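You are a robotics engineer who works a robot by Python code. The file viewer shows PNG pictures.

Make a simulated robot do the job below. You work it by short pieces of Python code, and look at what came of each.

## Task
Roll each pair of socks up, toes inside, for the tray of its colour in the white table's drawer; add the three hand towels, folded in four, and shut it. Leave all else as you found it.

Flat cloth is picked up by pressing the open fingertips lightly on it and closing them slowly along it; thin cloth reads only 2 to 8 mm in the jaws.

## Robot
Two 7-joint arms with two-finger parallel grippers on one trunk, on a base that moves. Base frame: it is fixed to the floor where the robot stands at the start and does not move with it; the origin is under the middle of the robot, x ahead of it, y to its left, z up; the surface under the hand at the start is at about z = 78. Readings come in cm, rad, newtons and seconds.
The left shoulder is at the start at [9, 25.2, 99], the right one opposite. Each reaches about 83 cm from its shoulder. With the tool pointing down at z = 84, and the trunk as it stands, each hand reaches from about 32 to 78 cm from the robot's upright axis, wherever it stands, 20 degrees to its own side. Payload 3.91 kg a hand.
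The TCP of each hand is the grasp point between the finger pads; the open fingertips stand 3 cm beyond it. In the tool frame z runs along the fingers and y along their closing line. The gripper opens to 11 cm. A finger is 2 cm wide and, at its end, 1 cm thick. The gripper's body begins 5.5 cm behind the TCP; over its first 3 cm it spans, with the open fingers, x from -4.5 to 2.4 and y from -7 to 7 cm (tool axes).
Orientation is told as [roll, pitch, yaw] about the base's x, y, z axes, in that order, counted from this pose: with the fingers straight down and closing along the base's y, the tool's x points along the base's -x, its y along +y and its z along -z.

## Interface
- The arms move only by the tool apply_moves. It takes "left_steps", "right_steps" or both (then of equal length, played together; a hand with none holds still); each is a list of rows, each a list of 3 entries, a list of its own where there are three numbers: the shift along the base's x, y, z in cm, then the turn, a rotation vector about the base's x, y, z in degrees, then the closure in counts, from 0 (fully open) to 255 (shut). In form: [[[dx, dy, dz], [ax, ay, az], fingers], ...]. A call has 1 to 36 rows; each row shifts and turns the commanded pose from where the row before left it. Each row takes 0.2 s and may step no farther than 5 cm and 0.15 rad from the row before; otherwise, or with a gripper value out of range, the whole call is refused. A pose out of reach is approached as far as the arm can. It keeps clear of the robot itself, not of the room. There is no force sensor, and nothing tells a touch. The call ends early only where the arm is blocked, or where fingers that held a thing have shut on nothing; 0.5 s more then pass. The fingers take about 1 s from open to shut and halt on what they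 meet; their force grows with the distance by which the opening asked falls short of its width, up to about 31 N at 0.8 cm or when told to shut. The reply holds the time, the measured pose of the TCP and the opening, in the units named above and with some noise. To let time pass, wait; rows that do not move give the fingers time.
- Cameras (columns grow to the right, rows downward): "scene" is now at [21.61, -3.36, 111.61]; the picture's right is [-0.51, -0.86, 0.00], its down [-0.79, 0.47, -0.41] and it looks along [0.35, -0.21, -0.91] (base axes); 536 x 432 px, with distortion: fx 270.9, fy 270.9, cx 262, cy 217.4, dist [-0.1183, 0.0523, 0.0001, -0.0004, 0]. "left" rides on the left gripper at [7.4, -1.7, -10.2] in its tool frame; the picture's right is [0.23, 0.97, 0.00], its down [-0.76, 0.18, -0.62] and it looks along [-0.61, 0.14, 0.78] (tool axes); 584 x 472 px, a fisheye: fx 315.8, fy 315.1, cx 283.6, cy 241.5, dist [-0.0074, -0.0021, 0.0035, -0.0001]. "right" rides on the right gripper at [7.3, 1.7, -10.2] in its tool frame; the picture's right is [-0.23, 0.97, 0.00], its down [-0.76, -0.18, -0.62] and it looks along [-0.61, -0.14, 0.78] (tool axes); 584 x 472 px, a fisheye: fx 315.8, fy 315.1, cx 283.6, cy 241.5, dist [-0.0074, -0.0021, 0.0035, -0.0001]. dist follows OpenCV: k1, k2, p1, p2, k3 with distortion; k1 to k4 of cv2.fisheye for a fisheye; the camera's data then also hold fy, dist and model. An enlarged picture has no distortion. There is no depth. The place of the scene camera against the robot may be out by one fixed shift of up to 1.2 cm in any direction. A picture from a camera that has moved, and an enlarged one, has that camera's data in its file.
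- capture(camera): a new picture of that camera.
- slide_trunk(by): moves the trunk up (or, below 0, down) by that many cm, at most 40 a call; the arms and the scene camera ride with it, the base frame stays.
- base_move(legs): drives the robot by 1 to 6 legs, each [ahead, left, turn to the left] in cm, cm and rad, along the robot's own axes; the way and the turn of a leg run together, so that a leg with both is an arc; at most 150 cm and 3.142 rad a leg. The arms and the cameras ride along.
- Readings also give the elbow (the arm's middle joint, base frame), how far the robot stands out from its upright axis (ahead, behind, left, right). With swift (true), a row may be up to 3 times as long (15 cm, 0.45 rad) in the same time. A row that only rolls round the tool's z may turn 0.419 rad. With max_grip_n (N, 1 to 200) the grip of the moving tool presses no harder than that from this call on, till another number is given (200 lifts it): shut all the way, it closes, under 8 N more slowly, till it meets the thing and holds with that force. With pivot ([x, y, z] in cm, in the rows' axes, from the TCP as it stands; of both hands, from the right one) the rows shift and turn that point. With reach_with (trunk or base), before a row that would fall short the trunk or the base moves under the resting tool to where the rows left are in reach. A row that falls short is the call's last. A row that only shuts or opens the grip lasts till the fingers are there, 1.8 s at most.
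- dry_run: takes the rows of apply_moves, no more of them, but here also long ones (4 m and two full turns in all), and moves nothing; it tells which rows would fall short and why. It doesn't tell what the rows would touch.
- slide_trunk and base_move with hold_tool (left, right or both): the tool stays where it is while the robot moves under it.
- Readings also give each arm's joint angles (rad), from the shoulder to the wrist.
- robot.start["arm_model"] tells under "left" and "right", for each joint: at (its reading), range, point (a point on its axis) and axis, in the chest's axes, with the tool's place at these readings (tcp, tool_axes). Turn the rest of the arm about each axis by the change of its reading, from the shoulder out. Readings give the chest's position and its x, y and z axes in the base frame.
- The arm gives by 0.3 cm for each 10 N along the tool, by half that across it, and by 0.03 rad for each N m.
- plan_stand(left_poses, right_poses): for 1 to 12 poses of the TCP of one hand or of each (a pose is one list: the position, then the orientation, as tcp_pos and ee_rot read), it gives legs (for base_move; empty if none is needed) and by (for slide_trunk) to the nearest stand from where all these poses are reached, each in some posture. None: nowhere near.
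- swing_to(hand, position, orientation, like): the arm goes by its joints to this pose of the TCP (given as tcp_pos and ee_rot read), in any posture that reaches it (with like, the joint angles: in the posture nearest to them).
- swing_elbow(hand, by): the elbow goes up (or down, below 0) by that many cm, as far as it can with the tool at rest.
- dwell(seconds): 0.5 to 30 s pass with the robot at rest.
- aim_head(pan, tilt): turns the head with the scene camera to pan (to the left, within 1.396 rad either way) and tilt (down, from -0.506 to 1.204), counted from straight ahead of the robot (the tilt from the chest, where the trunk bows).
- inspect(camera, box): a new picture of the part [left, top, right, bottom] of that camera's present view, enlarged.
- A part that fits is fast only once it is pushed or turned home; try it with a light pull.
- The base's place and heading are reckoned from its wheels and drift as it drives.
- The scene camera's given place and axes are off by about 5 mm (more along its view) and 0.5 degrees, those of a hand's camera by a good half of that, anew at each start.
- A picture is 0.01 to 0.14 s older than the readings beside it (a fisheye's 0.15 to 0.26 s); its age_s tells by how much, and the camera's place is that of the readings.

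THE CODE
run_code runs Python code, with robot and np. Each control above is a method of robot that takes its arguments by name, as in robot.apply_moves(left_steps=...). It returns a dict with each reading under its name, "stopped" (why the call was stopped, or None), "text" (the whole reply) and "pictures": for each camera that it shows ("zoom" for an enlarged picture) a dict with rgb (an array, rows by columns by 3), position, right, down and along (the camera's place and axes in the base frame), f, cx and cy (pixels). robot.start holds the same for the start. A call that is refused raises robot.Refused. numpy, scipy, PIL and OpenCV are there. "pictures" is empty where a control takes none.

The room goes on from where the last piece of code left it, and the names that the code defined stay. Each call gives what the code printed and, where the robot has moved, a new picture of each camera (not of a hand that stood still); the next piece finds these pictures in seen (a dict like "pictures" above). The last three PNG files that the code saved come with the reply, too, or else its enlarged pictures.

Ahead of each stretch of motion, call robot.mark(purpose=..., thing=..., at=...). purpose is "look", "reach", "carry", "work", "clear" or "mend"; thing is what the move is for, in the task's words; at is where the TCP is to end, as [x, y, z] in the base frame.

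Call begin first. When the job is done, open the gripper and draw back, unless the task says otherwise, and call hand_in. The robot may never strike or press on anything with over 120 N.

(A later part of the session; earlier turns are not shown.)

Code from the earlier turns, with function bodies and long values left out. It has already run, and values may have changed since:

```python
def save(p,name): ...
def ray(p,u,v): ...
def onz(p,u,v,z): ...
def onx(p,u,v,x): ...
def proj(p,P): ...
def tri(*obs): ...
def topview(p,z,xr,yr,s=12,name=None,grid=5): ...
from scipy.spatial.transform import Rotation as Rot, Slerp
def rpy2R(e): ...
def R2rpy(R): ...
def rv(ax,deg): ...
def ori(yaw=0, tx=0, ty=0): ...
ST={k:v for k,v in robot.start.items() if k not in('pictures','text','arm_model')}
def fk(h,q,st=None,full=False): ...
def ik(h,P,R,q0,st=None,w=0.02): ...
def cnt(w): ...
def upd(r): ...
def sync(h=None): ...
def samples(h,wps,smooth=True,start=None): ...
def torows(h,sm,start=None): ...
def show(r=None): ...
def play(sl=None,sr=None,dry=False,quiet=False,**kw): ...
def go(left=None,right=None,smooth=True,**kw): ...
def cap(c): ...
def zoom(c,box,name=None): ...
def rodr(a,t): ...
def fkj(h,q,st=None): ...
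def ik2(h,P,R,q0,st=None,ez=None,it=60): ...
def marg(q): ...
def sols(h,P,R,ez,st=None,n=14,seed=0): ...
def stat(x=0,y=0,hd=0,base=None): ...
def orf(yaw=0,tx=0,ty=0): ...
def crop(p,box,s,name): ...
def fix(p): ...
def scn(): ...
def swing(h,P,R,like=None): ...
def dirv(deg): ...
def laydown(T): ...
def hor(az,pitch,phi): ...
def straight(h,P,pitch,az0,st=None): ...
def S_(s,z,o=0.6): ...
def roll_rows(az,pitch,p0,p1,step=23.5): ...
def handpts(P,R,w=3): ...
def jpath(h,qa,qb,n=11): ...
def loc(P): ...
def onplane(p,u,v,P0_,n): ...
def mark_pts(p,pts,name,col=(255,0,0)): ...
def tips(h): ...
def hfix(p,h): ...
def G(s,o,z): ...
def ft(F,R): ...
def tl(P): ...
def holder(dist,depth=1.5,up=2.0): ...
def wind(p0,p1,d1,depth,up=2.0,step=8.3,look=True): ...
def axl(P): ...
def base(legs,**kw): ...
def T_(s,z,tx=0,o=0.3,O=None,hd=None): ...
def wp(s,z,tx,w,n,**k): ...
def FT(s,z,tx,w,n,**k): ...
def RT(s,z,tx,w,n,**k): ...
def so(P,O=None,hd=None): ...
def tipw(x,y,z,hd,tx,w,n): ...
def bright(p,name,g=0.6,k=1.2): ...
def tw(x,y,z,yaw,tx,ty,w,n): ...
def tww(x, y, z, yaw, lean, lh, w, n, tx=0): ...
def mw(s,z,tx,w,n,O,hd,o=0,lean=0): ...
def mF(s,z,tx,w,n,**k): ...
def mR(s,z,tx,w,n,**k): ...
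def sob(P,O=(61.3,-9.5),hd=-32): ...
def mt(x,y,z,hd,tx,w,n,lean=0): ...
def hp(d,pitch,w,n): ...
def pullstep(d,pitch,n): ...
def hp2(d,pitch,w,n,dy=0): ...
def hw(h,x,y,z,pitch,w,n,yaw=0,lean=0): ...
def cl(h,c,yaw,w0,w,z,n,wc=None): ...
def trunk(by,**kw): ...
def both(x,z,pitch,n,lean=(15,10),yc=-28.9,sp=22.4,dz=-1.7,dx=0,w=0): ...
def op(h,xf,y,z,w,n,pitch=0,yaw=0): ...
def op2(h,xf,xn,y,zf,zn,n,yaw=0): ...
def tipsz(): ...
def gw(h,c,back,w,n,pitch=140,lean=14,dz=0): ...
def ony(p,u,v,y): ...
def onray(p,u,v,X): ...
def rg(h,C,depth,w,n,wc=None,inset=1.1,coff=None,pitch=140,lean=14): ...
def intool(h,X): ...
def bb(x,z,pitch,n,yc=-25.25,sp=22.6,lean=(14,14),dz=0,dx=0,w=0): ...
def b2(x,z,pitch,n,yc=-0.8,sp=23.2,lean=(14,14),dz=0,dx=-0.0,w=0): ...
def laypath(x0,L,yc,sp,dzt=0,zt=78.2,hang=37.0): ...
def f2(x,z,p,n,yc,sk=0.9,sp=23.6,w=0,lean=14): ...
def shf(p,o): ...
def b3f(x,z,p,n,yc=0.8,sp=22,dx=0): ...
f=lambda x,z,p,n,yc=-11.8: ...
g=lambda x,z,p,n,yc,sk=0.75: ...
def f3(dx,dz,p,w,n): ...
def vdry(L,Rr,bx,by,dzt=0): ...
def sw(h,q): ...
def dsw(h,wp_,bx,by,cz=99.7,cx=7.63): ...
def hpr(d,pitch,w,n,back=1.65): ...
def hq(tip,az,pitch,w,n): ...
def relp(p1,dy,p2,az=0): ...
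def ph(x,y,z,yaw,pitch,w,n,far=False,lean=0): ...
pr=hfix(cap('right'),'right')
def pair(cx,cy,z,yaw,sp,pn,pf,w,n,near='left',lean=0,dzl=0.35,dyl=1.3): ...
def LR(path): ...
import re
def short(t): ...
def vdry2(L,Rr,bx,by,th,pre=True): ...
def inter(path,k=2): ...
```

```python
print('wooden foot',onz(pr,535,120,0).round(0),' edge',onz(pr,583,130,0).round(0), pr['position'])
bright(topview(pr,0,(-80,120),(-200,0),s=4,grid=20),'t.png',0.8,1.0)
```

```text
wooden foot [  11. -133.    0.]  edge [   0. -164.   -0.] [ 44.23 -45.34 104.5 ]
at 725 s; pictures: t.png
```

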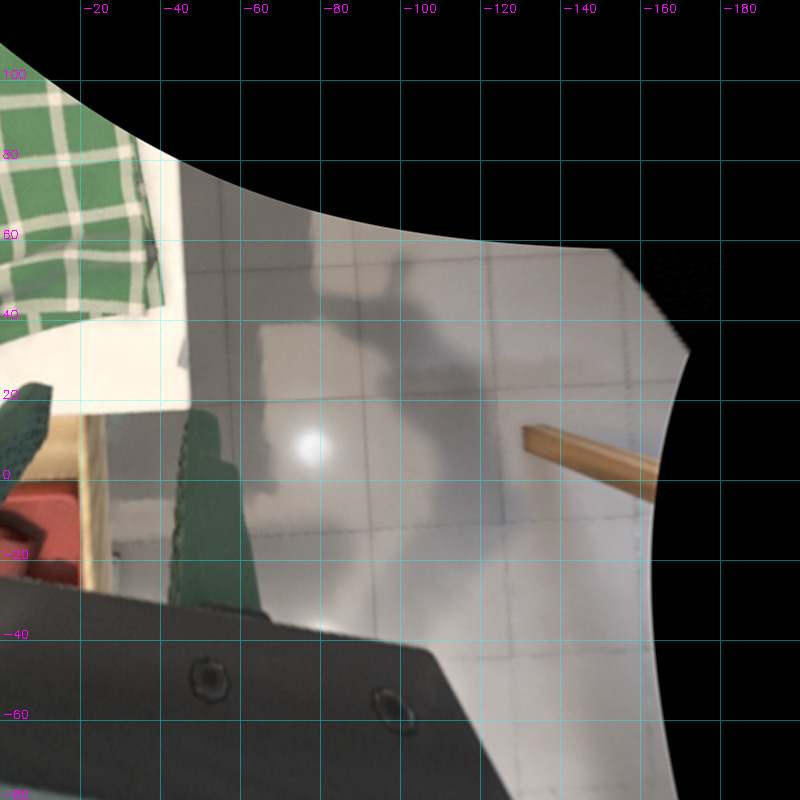

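```python
def leg_to(bx,by,th):
    b=ST['robot x, y, heading']; t=np.radians(th)-b[2]
    D=rv([0,0,1],-np.degrees(b[2]))[:2,:2]@np.array([bx-b[0],by-b[1]])
    V=np.eye(2) if abs(t)<1e-4 else np.array([[np.sin(t),-(1-np.cos(t))],[1-np.cos(t),np.sin(t)]])/t
    u=np.linalg.solve(V,D); return [float(u[0]),float(u[1]),float(t)]
def here(wp_,bx,by,th):
    b=ST['robot x, y, heading']; Q=rv([0,0,1],np.degrees(b[2])-th); p,R,w,n=wp_
    return (Q@(p-np.array([bx,by,0]))+np.array([b[0],b[1],0]),Q@R,w,n)
def base2(bx,by,th):
    base([leg_to(bx,by,th)]); 
    upd(cap_state()); sync()
def cap_state(): return robot.capture(camera='scene')
S2=(-15.5,-39,20)
Lw,Rw=pair(50.6,-30.2,85.5,9.5,16.5,26,18,5,6)
Lp=[ph(23,-26.5,82,-2,18,7,4),here(Lw,*S2)]
Rp=[ph(44,-38,89,-10,15,5,4,True),here(Rw,*S2)]
r=go(Lp,Rp,dry=True); print(leg_to(*S2))
if 'short' not in r['text']:
    robot.mark(purpose='reach',thing='green hand towel',at=[float(v) for v in Lw[0]])
    go(Lp,Rp,quiet=True)
    base2(*S2); show(); tipsz()
```

```text
left rows 10 max step 1.93 max deg 1.93
right rows 10 max step 1.73 max deg 0.75
every row is in reach
[6.916475469127175, -25.805666197806204, 0.3470658503988659]
base None [-15.68, -38.94, 0.361] [78.0, 32.0, 31.0, 39.0]
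left [ 41.05 -29.87  88.58] err [0. 0. 0.] rot err [0. 0. 0.] w 5.04 q [ 2.27 -0.07 -1.42  1.39  1.17 -1.59  1.24] elb [16.71, -5.51, 100.79]
right [ 57.66 -28.31  88.4 ] err [0. 0. 0.] rot err [0. 0. 0.] w 5.09 q [ 2.32  0.3  -1.5   0.99  1.36 -1.51 -2.27] elb [34.38, -54.31, 102.11]
t 730.3 base [-15.68, -38.94, 0.361] chest [-8.74, -36.12, 99.51]
left [ 41.92 -27.16  85.89] [ 42.78 -32.12  85.88]
right [ 59.01 -30.67  85.55] [ 58.12 -25.65  85.54]
at 730 s; pictures: scene, right, left
```

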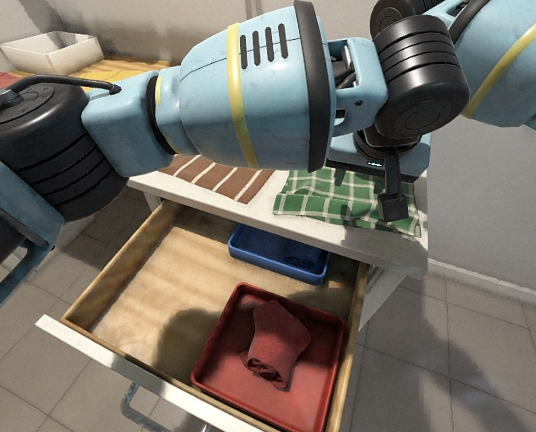

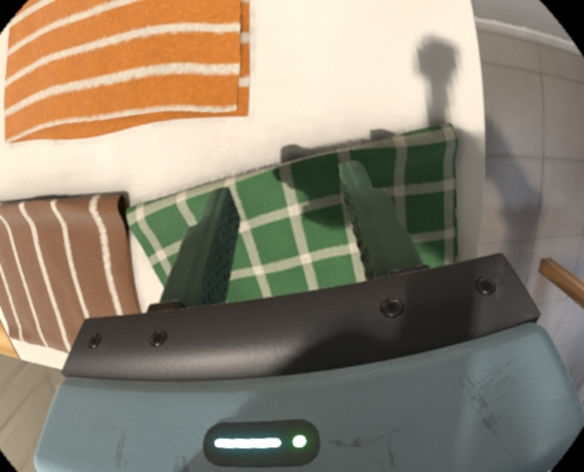

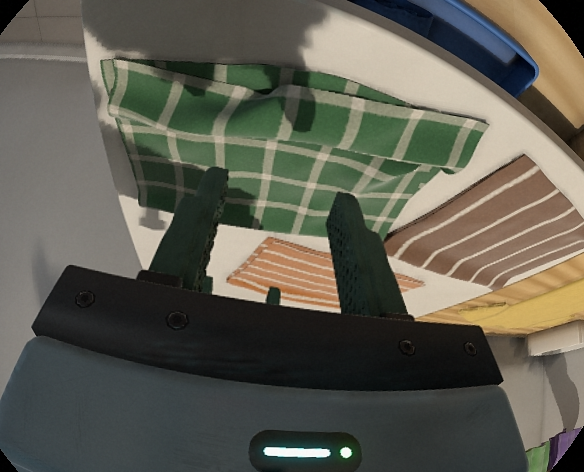

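```python
pl=hfix(cap('left'),'left'); pr=hfix(cap('right'),'right'); ps=scn()
t1=topview(pl,78.5,(34,66),(-48,-12),s=22,grid=2); t2=topview(pr,78.1,(34,66),(-48,-12),s=22,grid=2)
bright(t1,'t1.png',0.8,1.1); bright(t2,'t2.png',0.9,1.0)
zl=hfix(zoom('left',[170,30,400,200]),'left'); bright(zl,'l.png',0.7,1.1)
```

```text
at 730 s; pictures: t1.png, t2.png, l.png
```

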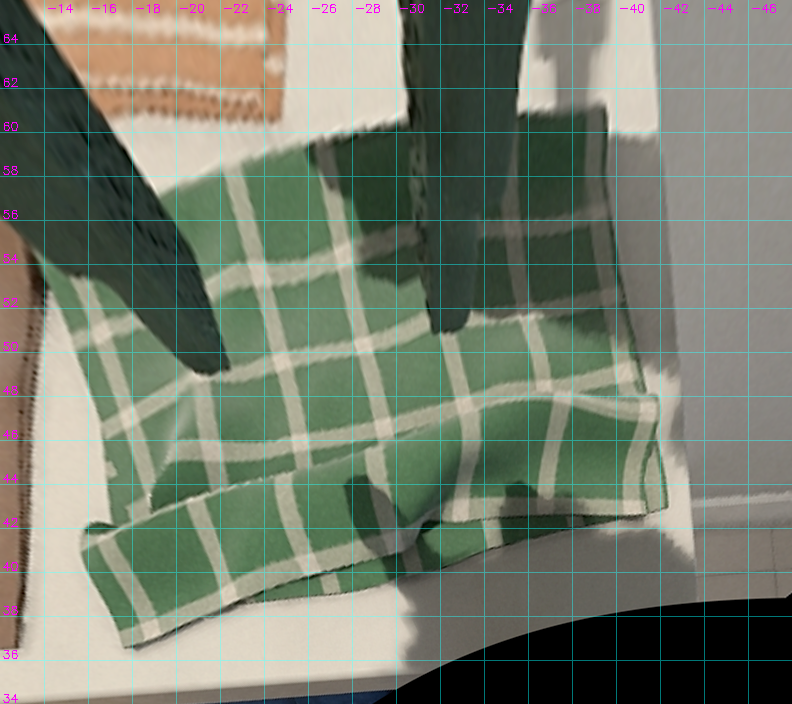

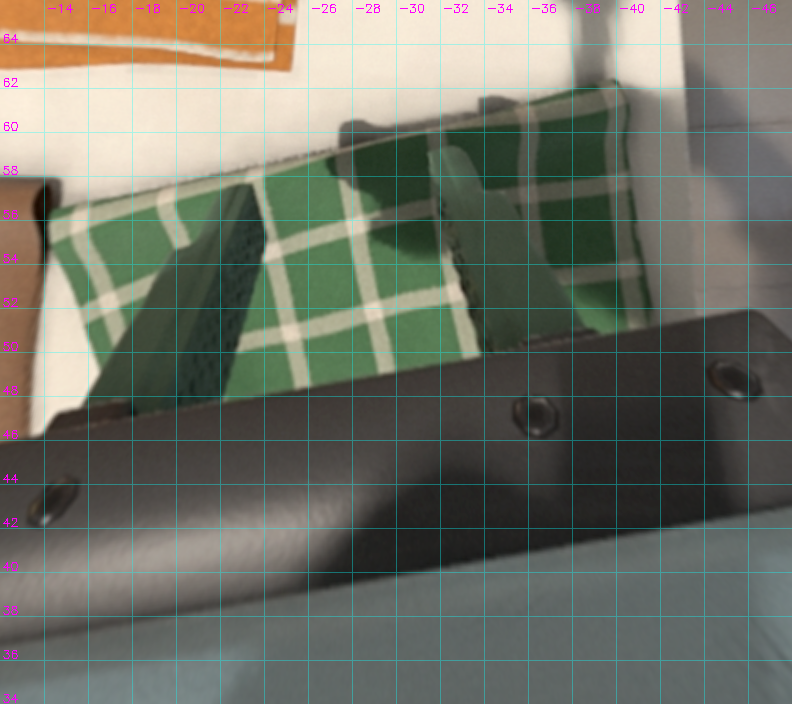

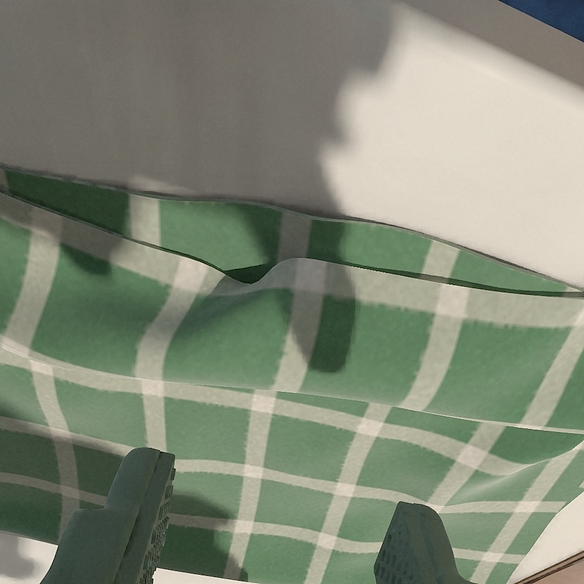

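```python
def gp(zl_,zr_,w,n): return ph(44.1,-29.35,zl_,9,26,w,n),ph(57.2,-27.5,zr_,9,17,w,n,True)
path=[gp(80.5,80.2,5,5),gp(78.6,78.1,5,4)]
full=path+[gp(78.3,77.8,0,3),gp(93,92.6,0,6)]
r=go(*LR(full),dry=True)
if 'short' not in r['text']:
    robot.mark(purpose='reach',thing='green hand towel',at=[float(v) for v in path[-1][0][0]])
    go(*LR(path),max_grip_n=200); tipsz()
    zl=hfix(zoom('left',[150,60,420,280]),'left'); bright(zl,'l.png',0.7,1.1)
    zr=hfix(zoom('right',[150,60,420,280]),'right'); bright(zr,'r.png',0.8,1.05)
```

```text
left rows 18 max step 3.97 max deg 0.17
right rows 18 max step 4.0 max deg 0.28
every row is in reach
left [ 42.76 -29.62  81.62] err [-0.04 -0.06  0.32] rot err [ 0.42 -0.35 -0.23] w 5.02 q [ 2.15 -0.08 -1.49  1.34  1.06 -1.48  1.21] elb [16.8, -5.79, 96.69]
right [ 56.35 -27.64  80.95] err [ 0.02 -0.   -0.02] rot err [-0.12  0.08  0.17] w 4.99 q [ 2.2   0.31 -1.52  1.07  1.3  -1.44 -2.17] elb [34.69, -54.69, 98.1]
t 732.9 base [-15.67, -38.97, 0.361] chest [-8.76, -36.17, 99.52]
left [ 43.69 -26.92  78.95] [ 44.46 -31.88  78.92]
right [ 57.61 -29.97  78.08] [ 56.81 -25.04  78.07]
at 733 s; pictures: scene, right, left, l.png, r.png
```

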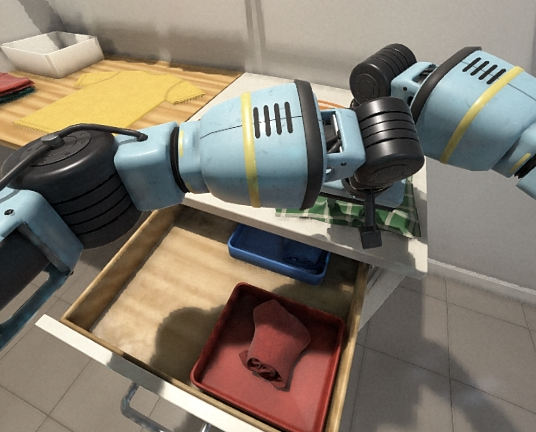

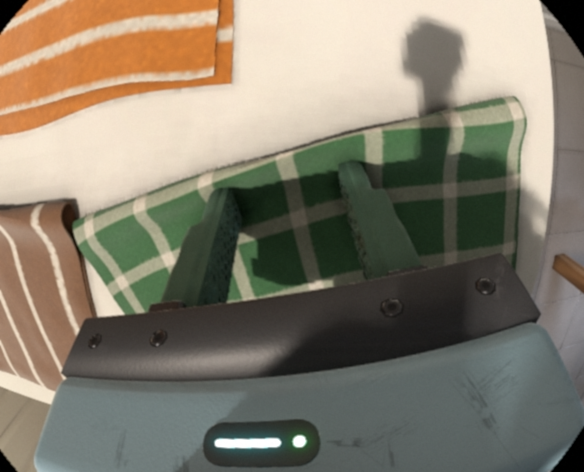

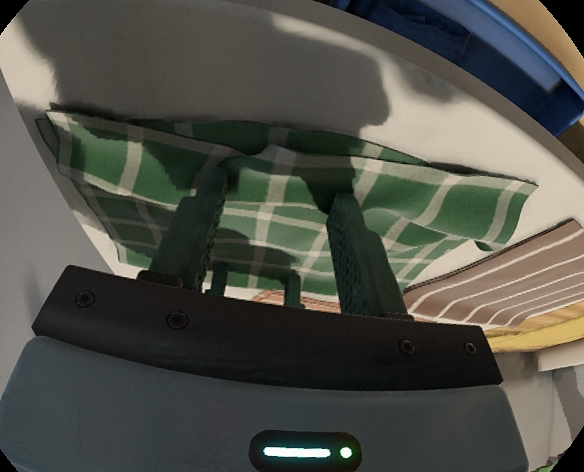

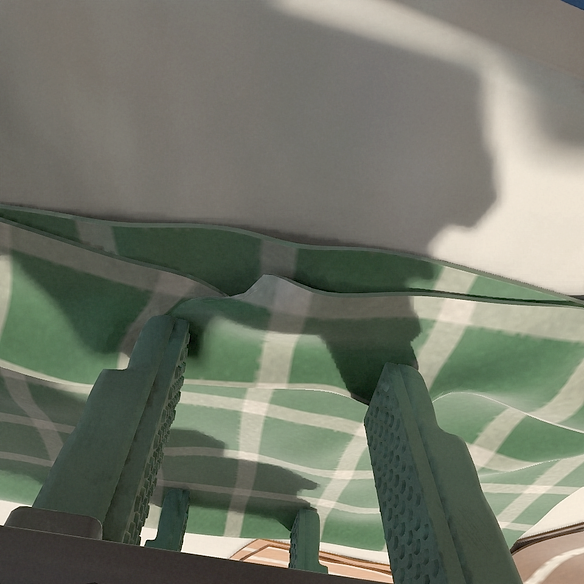

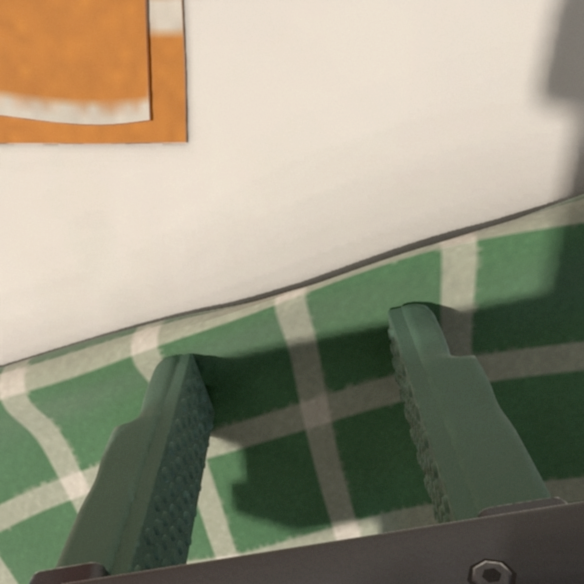

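```python
def gp(zl_,zr_,w,n,ln=2.2): return ph(44.1,-29.35,zl_,9,26,w,n,lean=ln),ph(57.2,-27.5,zr_,9,17,w,n,True)
go(*LR([gp(78.55,77.7,5,2)])); tipsz()
```

```text
left [ 42.83 -29.61  81.56] err [0.01 0.05 0.32] rot err [-0.09 -0.34 -0.2 ] w 5.02 q [ 2.17 -0.1  -1.51  1.32  1.07 -1.49  1.21] elb [16.91, -6.3, 97.22]
right [ 56.31 -27.63  80.88] err [-0.02  0.01  0.31] rot err [-0.09 -0.15  0.05] w 5.0 q [ 2.2   0.31 -1.52  1.07  1.29 -1.43 -2.17] elb [34.69, -54.69, 98.1]
t 733.7 base [-15.67, -38.97, 0.361] chest [-8.84, -36.15, 99.63]
left [ 43.75 -26.83  78.96] [ 44.51 -31.79  78.78]
right [ 57.58 -29.97  78.02] [ 56.79 -25.03  78.01]
at 734 s; pictures: scene
```

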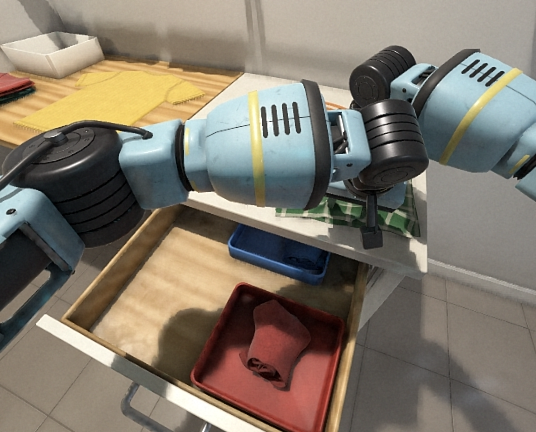

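```python
robot.mark(purpose='work',thing='green hand towel',at=[42.8,-29.6,81.3])
go(*LR([gp(78.58,77.73,2.5,6,3.3),gp(78.6,77.75,0,6,3.3),gp(78.6,77.75,0,2,3.3)]),smooth=False); tipsz()
zl=hfix(zoom('left',[150,60,420,280]),'left'); bright(zl,'l.png',0.7,1.1)
zr=hfix(zoom('right',[150,60,420,280]),'right'); bright(zr,'r.png',0.8,1.05)
```

```text
left [ 42.86 -29.75  81.42] err [ 0.03 -0.04  0.13] rot err [-0.03 -0.18  0.09] w 0.25 q [ 2.17 -0.11 -1.52  1.3   1.07 -1.5   1.2 ] elb [17.0, -6.8, 97.3]
right [ 56.28 -27.64  80.89] err [-0.05 -0.    0.27] rot err [-0.16 -0.04  0.15] w 0.56 q [ 2.2   0.31 -1.52  1.07  1.29 -1.44 -2.17] elb [34.69, -54.69, 98.1]
t 742.8 base [-15.66, -38.96, 0.361] chest [-8.81, -36.16, 99.62]
left [ 44.12 -29.27  78.74] [ 44.16 -29.51  78.72]
right [ 57.19 -27.78  78.02] [ 57.1  -27.23  78.02]
at 743 s; pictures: scene, right, left, l.png, r.png
```

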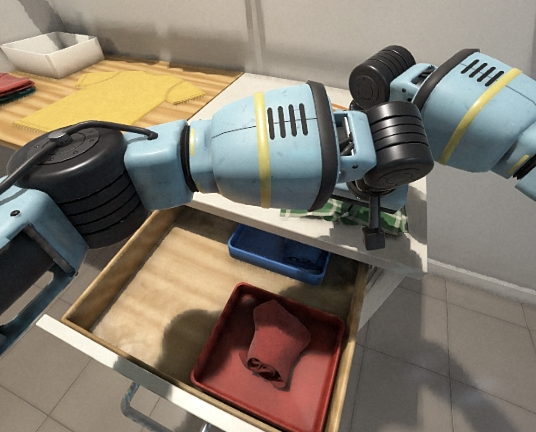

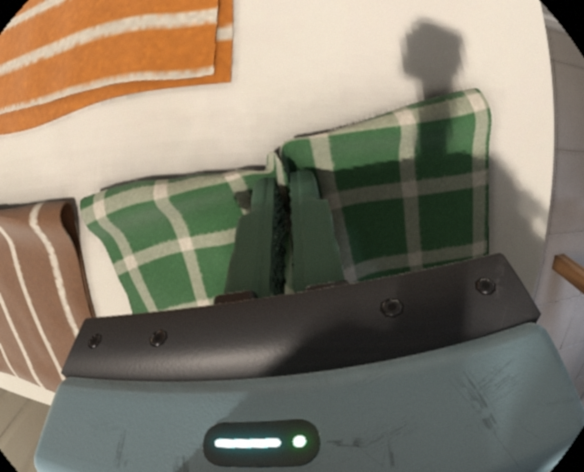

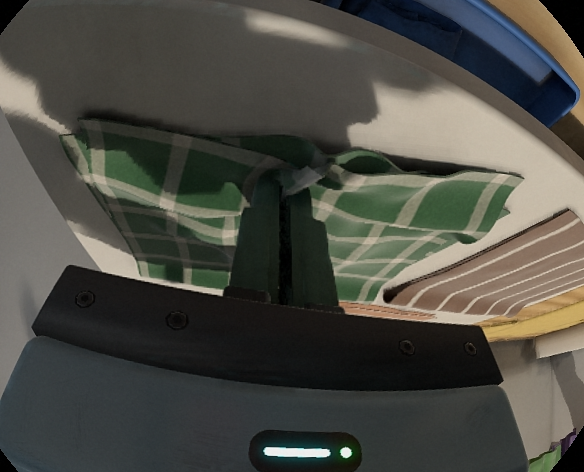

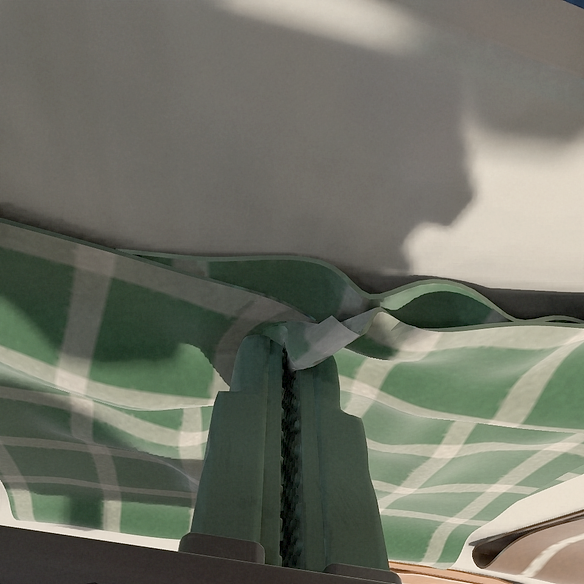

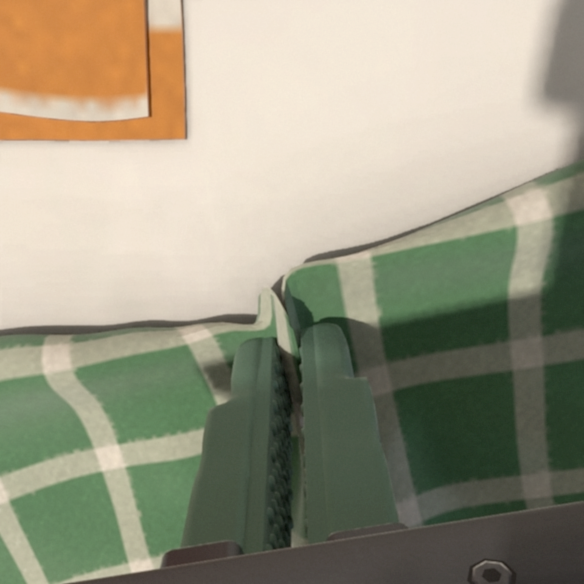

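```python
pl2=hfix(cap('left'),'left'); pr2=hfix(cap('right'),'right')
t1=topview(pl2,78.5,(34,66),(-48,-12),s=22,grid=2); t2=topview(pr2,78.1,(34,66),(-48,-12),s=22,grid=2)
bright(t1,'t1.png',0.7,1.1); bright(t2,'t2.png',0.9,1.0)
zl=hfix(zoom('left',[230,110,400,230]),'left'); bright(zl,'l.png',0.55,1.2)
```

```text
at 743 s; pictures: t1.png, t2.png, l.png
```

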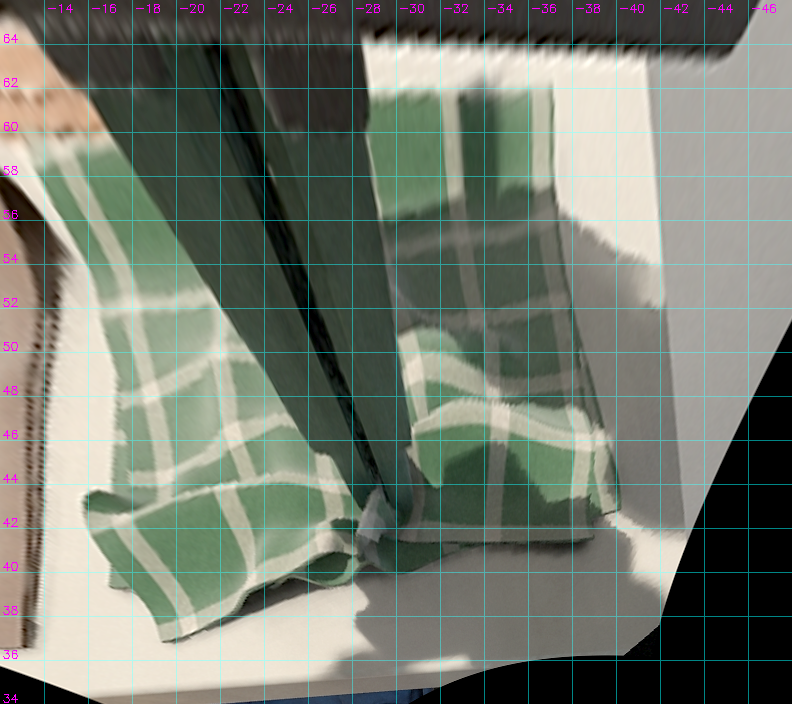

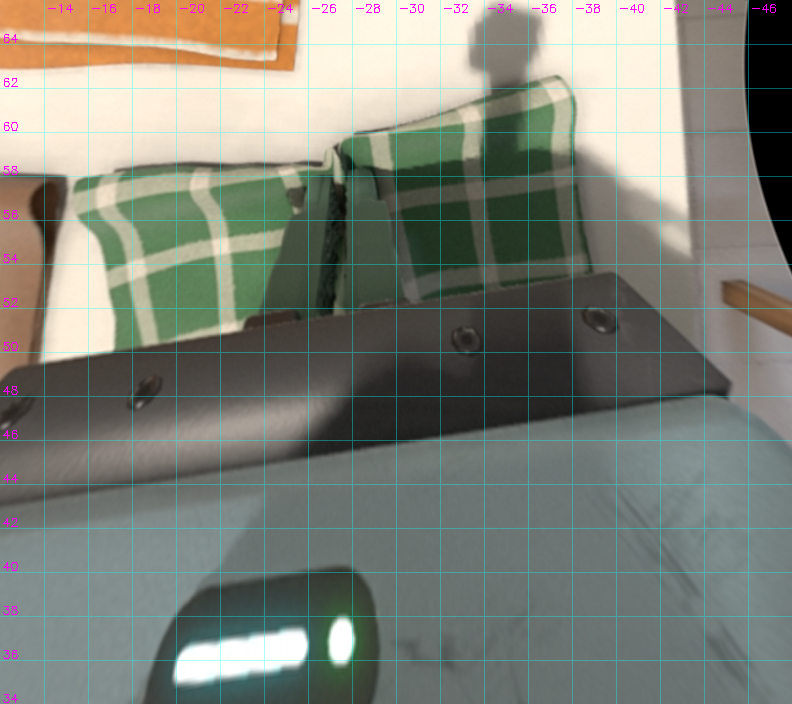

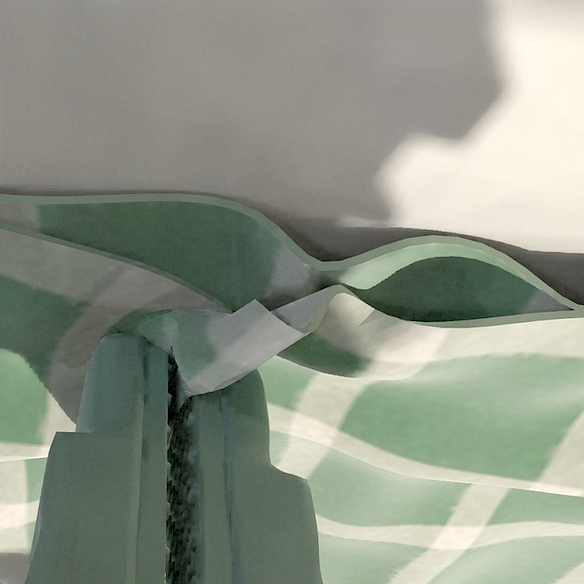

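```python
go(*LR([gp(82.6,82.0,0,7,0)])); tipsz()
zl=hfix(zoom('left',[130,40,450,280]),'left'); bright(zl,'l.png',0.6,1.15)
zr=hfix(zoom('right',[130,40,450,280]),'right'); bright(zr,'r.png',0.8,1.05)
z=fix(zoom('scene',[265,170,435,270])); bright(z,'s.png',0.7,1.1)
```

```text
left [ 42.8  -29.57  85.19] err [-0.   -0.01 -0.11] rot err [-0.19  0.19  0.03] w 0.25 q [ 2.21 -0.08 -1.44  1.32  1.12 -1.53  1.19] elb [16.91, -5.89, 98.61]
right [ 56.34 -27.65  84.88] err [ 0.01 -0.01  0.01] rot err [-0.23  0.06  0.13] w 0.31 q [ 2.27  0.3  -1.52  1.06  1.34 -1.49 -2.19] elb [34.6, -54.59, 100.31]
t 744.6 base [-15.66, -38.96, 0.361] chest [-8.71, -36.12, 99.48]
left [ 44.07 -29.25  82.49] [ 44.11 -29.5   82.49]
right [ 57.23 -27.68  82.01] [ 57.18 -27.37  82.01]
at 745 s; pictures: scene, right, left, l.png, r.png, s.png
```

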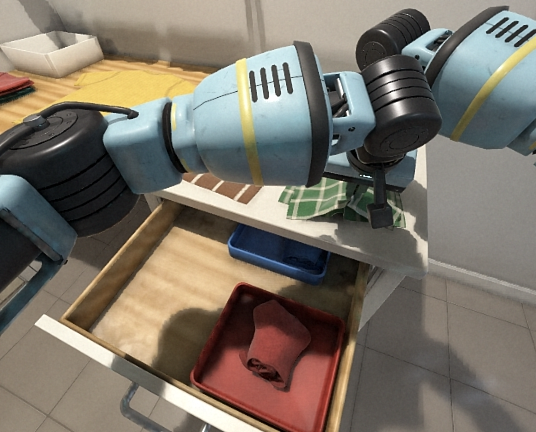

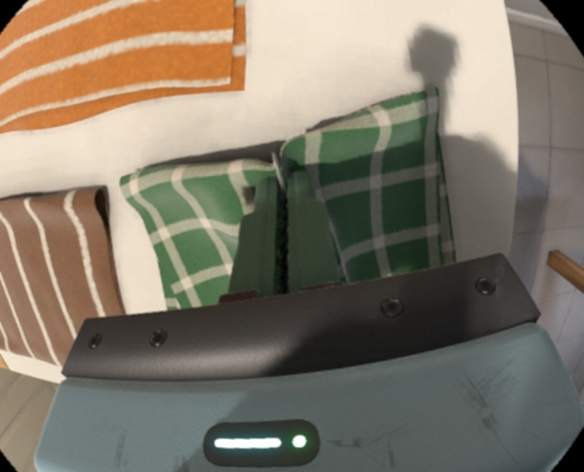

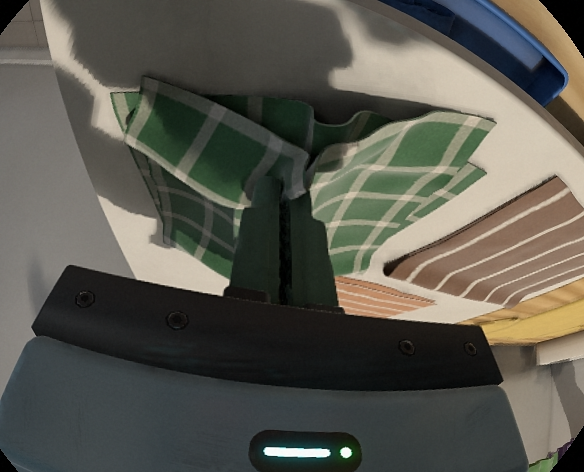

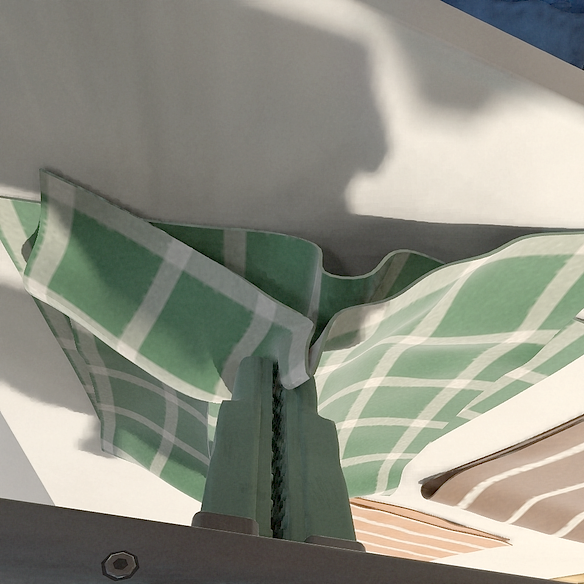

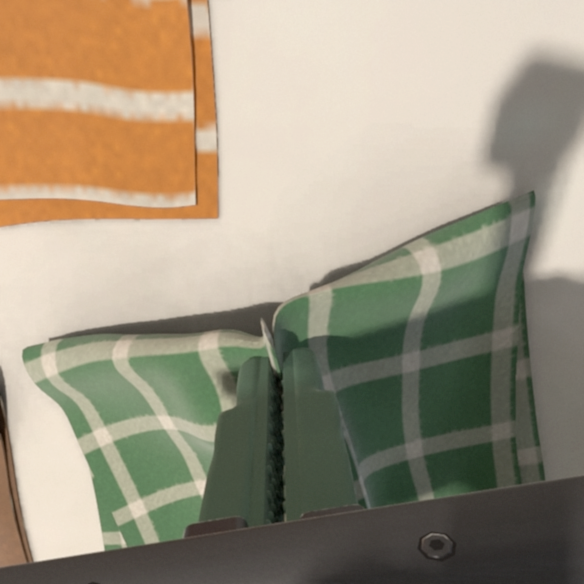

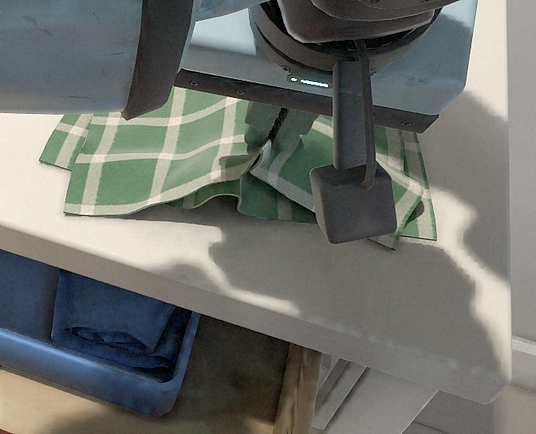

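```python
robot.mark(purpose='mend',thing='green hand towel',at=[42.3,-29,84])
go([ph(44.1,-29.0,81.0,9,26,0,3),ph(44.1,-28.9,81.0,9,26,3,3),ph(43.8,-28.9,82.0,9,26,5.6,3)],None); tipsz()
pl3=hfix(cap('left'),'left')
zl=hfix(zoom('left',[130,40,450,280]),'left'); bright(zl,'l.png',0.6,1.15)
z=fix(zoom('scene',[265,170,435,270])); bright(z,'s.png',0.7,1.1)
t1=topview(pl3,78.5,(32,56),(-46,-12),s=24,grid=2); bright(t1,'t1.png',0.7,1.1)
```

```text
left [ 42.58 -29.14  84.6 ] err [ 0.08 -0.03 -0.1 ] rot err [-0.17  0.08  0.15] w 5.6 q [ 2.2  -0.07 -1.46  1.35  1.12 -1.51  1.21] elb [16.7, -5.29, 98.52]
right [ 56.35 -27.68  84.86] err [ 0.02 -0.04 -0.01] rot err [-0.23  0.06  0.13] w 0.31 q [ 2.26  0.3  -1.52  1.06  1.34 -1.49 -2.19] elb [34.61, -54.59, 100.42]
t 747.2 base [-15.66, -38.96, 0.361] chest [-8.74, -36.16, 99.66]
left [ 43.43 -26.17  81.89] [ 44.32 -31.7   81.91]
right [ 57.24 -27.71  81.99] [ 57.19 -27.4   81.99]
at 747 s; pictures: scene, left, l.png, s.png, t1.png
```

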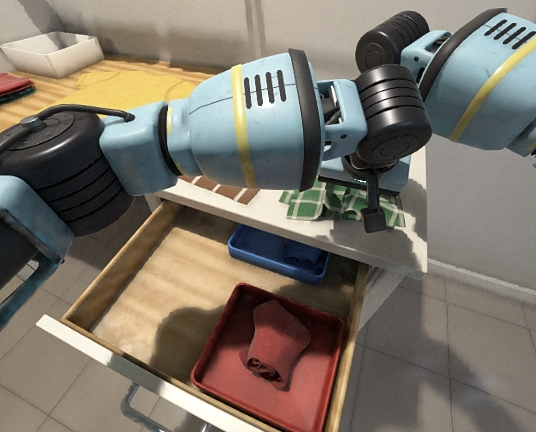

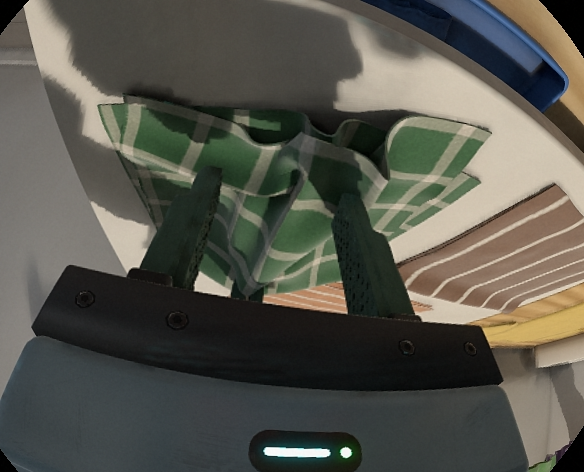

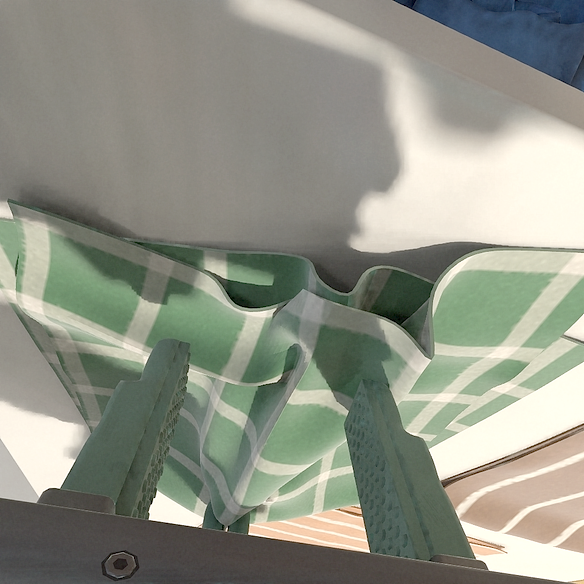

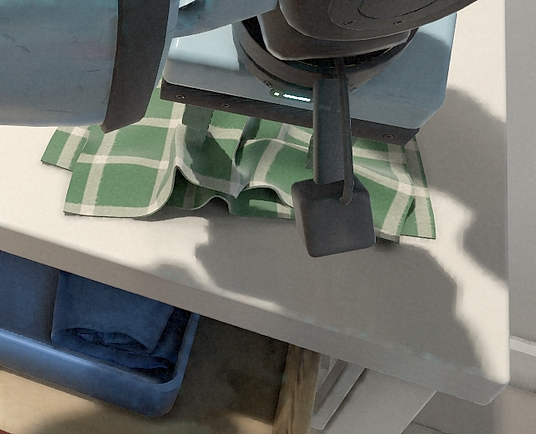

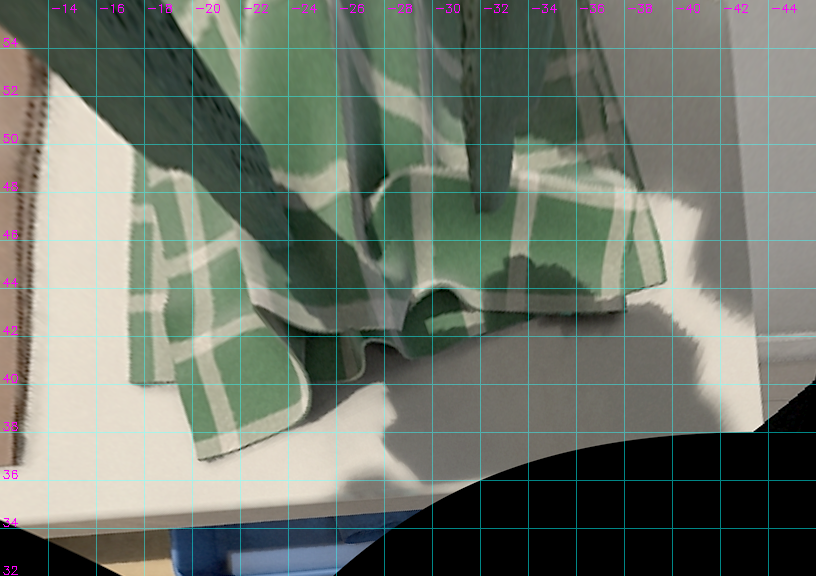

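```python
zc=shf(z,np.array([0,0.7,0]))
for nm,a_,b_ in [('bottom hump',(337,291),(215,197)),('bottom foot R',(310,262),(232,213)),('bottom foot L',(372,268),(195,211)),('top centre',(303,290),(241,198)),('top left ridge',(433,357),(178,167)),('top valley',(370,314),(212,190)),('top right wave',(245,306),(258,187)),('top L corner',(584+60,250),(65,213))]:
    X,e=tri((zl,*a_),(zc,*b_)); print(nm,X.round(1),e)
```

```text
bottom hump [ 42.2 -27.4  78.2] [0.12, 0.12]
bottom foot R [ 41.9 -28.6  77.8] [0.12, 0.12]
bottom foot L [ 41.1 -26.6  77.7] [0.08, 0.08]
top centre [ 41.9 -28.8  79.2] [0.12, 0.12]
top left ridge [ 40.1 -25.1  81.7] [0.08, 0.08]
top valley [ 40.2 -27.2  80.8] [0.04, 0.04]
top right wave [ 48.6 -29.4  74. ] [0.03, 0.03]
top L corner [ 36.8 -20.1  78.5] [0.27, 0.27]
at 747 s; pictures: none, as the robot has not moved
```

```python
go([ph(44.0,-28.5,80.3,9,26,5.4,3),ph(44.0,-28.5,78.5,9,26,5.4,4)],None); tipsz()
zl=hfix(zoom('left',[130,60,450,290]),'left'); bright(zl,'l.png',0.55,1.2)
z=fix(zoom('scene',[265,170,435,270])); bright(z,'s.png',0.7,1.1)
```

```text
left [ 42.72 -28.78  81.48] err [ 0.02 -0.07  0.28] rot err [ 0.03 -0.18  0.11] w 5.29 q [ 2.15 -0.06 -1.49  1.35  1.07 -1.48  1.21] elb [16.61, -5.0, 96.71]
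right [ 56.3  -27.69  84.91] err [-0.03 -0.05  0.04] rot err [-0.16 -0.04  0.15] w 0.31 q [ 2.26  0.3  -1.52  1.06  1.34 -1.49 -2.19] elb [34.61, -54.59, 100.42]
t 748.8 base [-15.67, -38.96, 0.361] chest [-8.8, -36.16, 99.64]
left [ 43.61 -25.96  78.79] [ 44.45 -31.18  78.79]
right [ 57.19 -27.71  82.04] [ 57.14 -27.41  82.04]
at 749 s; pictures: scene, left, l.png, s.png
```

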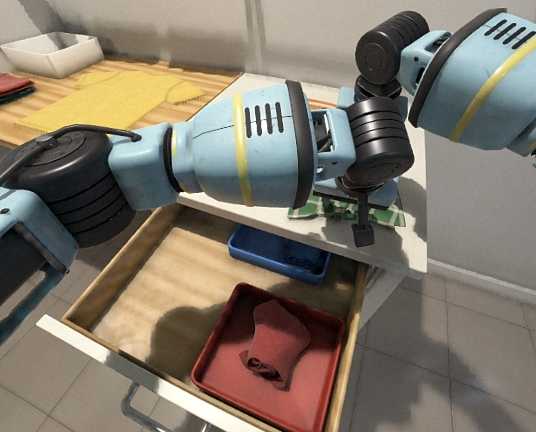

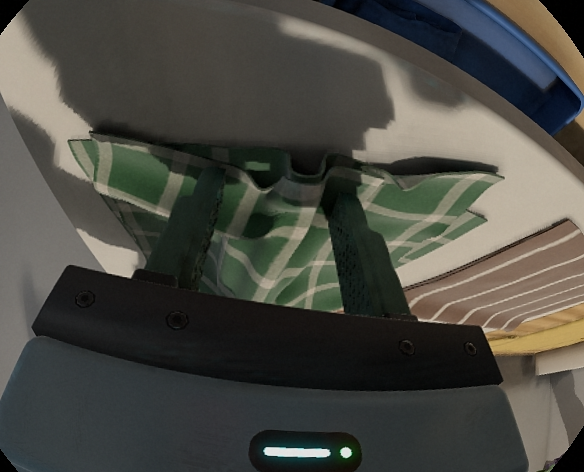

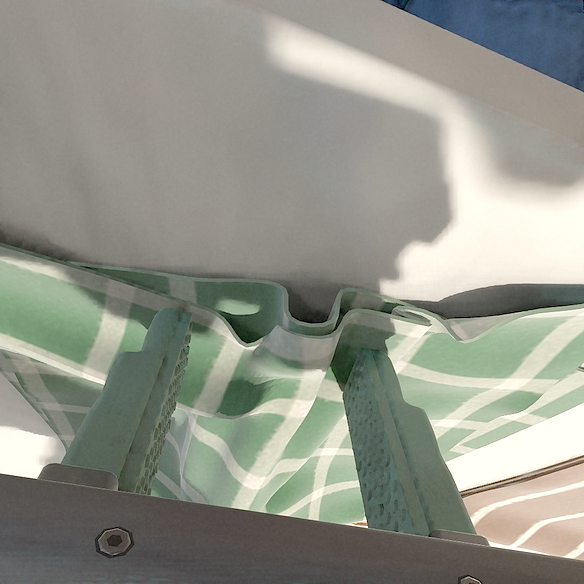

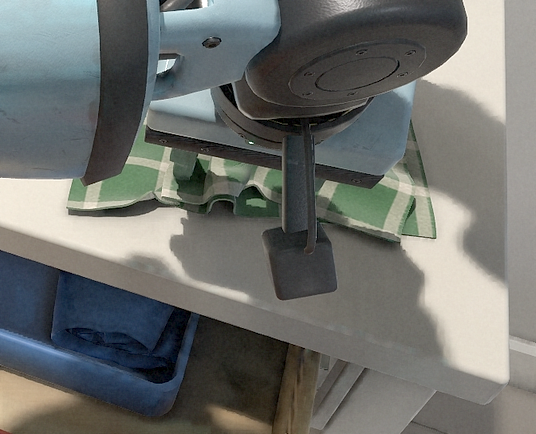

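```python
go([ph(44.0,-28.4,79.9,9,26,5.3,2),ph(43.8,-27.25,79.9,9,26,5.2,2),ph(43.8,-27.2,78.5,9,26,5.2,3)],None); tipsz()
zl=hfix(zoom('left',[130,60,450,290]),'left'); bright(zl,'l.png',0.55,1.2)
```

```text
left [ 42.47 -27.46  81.45] err [-0.03 -0.05  0.25] rot err [ 0.13 -0.17  0.05] w 5.2 q [ 2.16 -0.02 -1.5   1.39  1.08 -1.47  1.22] elb [16.4, -3.7, 96.81]
right [ 56.32 -27.69  84.88] err [-0.01 -0.05  0.01] rot err [-0.16 -0.04  0.04] w 0.31 q [ 2.27  0.31 -1.52  1.06  1.34 -1.49 -2.19] elb [34.59, -54.59, 100.3]
t 750.8 base [-15.66, -38.96, 0.361] chest [-8.76, -36.15, 99.46]
left [ 43.37 -24.68  78.76] [ 44.19 -29.81  78.75]
right [ 57.21 -27.71  82.01] [ 57.16 -27.41  82.01]
at 751 s; pictures: scene, left, l.png
```

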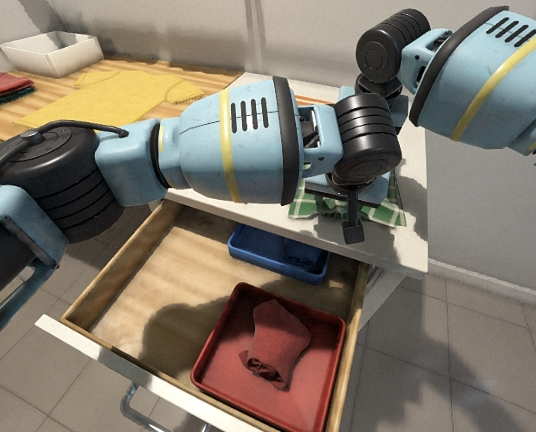

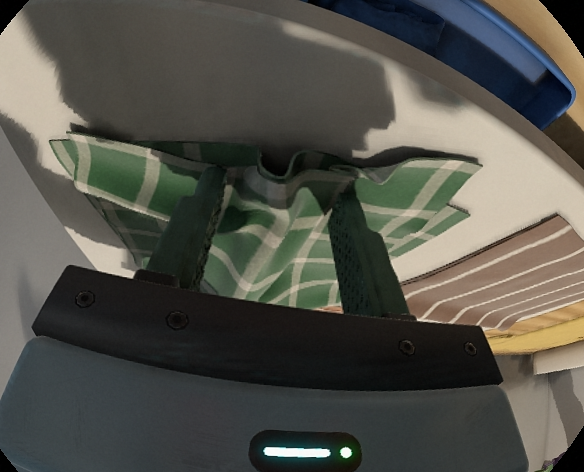

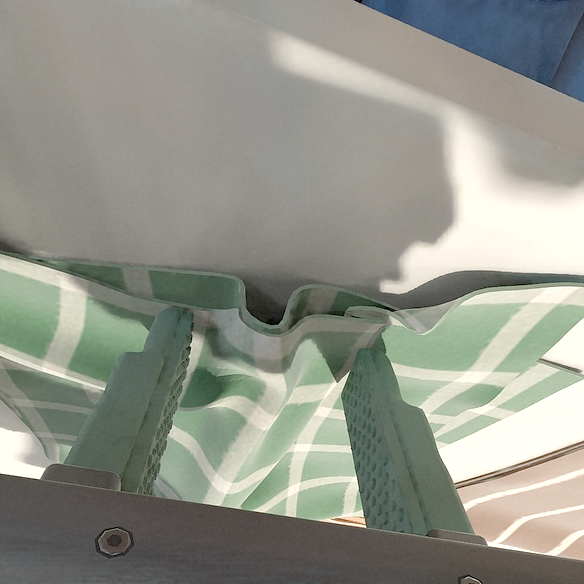

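```python
go([ph(43.8,-27.2,78.5,9,26,0,10),ph(43.8,-27.2,78.5,9,26,0,2)],None,smooth=False); 
zl=hfix(zoom('left',[130,60,450,290]),'left'); bright(zl,'l0.png',0.55,1.2)
print(ST['left_gripper_width'])
```

```text
left [ 42.56 -27.48  81.5 ] err [ 0.06 -0.07  0.3 ] rot err [-0.06 -0.6   0.15] w 0.5 q [ 2.16 -0.02 -1.5   1.4   1.07 -1.47  1.22] elb [16.29, -3.69, 96.69]
right [ 56.32 -27.69  84.89] err [-0.01 -0.05  0.02] rot err [-0.16 -0.04  0.15] w 0.31 q [ 2.27  0.31 -1.52  1.06  1.34 -1.49 -2.19] elb [34.59, -54.59, 100.3]
t 755.2 base [-15.66, -38.96, 0.361] chest [-8.76, -36.15, 99.45]
0.5
at 755 s; pictures: scene, left, l0.png
```

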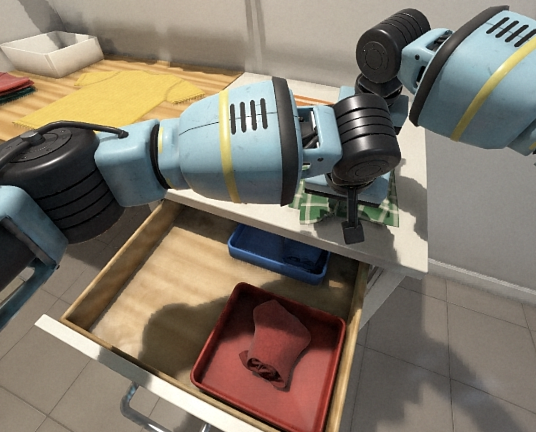

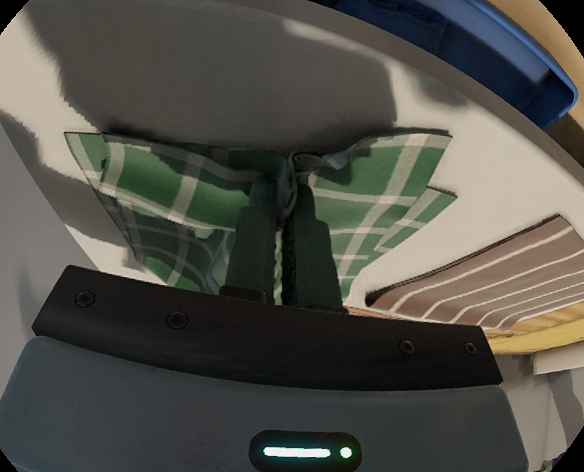

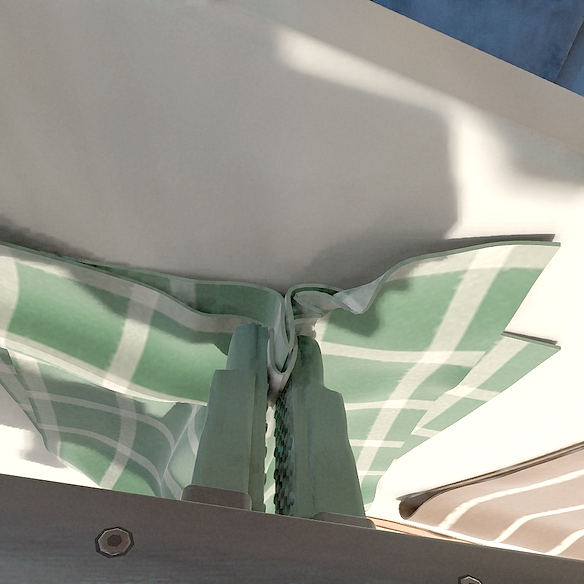

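```python
path=[(ph(43.7,-27.1,82.2,7,25,0,4),ph(57.2,-27.5,83.2,7,17,0,4,True)),(ph(43.2,-26.8,92,4.5,23,0,9),ph(56.8,-27.0,92.9,4.5,16,0,9,True))]
r=go(*LR(path),dry=True)
if 'short' not in r['text']:
    robot.mark(purpose='work',thing='green hand towel',at=[float(v) for v in path[-1][0][0]])
    go(*LR(path)); tipsz()
    zl=hfix(zoom('left',[130,0,450,260]),'left'); bright(zl,'l.png',0.55,1.2)
    zr=hfix(zoom('right',[130,0,450,260]),'right'); bright(zr,'r.png',0.8,1.05)
    z=fix(zoom('scene',[275,90,455,250])); bright(z,'s.png',0.7,1.1)
```

```text
left rows 13 max step 1.19 max deg 0.56
right rows 13 max step 1.57 max deg 0.5
every row is in reach
left [ 42.06 -26.91  94.7 ] err [ 0.03 -0.02 -0.06] rot err [-0.11  0.07 -0.13] w 0.49 q [ 2.36 -0.03 -1.33  1.29  1.31 -1.63  1.01] elb [15.99, -4.2, 104.0]
right [ 56.04 -27.1   95.77] err [ 0.06 -0.04 -0.01] rot err [ 0.24 -0.2   0.18] w 0.31 q [ 2.42  0.21 -1.44  0.87  1.39 -1.67 -2.22] elb [33.29, -51.6, 105.7]
t 758.4 base [-15.66, -38.97, 0.361] chest [-8.71, -36.14, 99.51]
left [ 43.21 -26.58  91.94] [ 43.24 -27.07  91.94]
right [ 56.89 -27.18  92.89] [ 56.86 -26.87  92.89]
at 759 s; pictures: scene, right, left, l.png, r.png, s.png
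```

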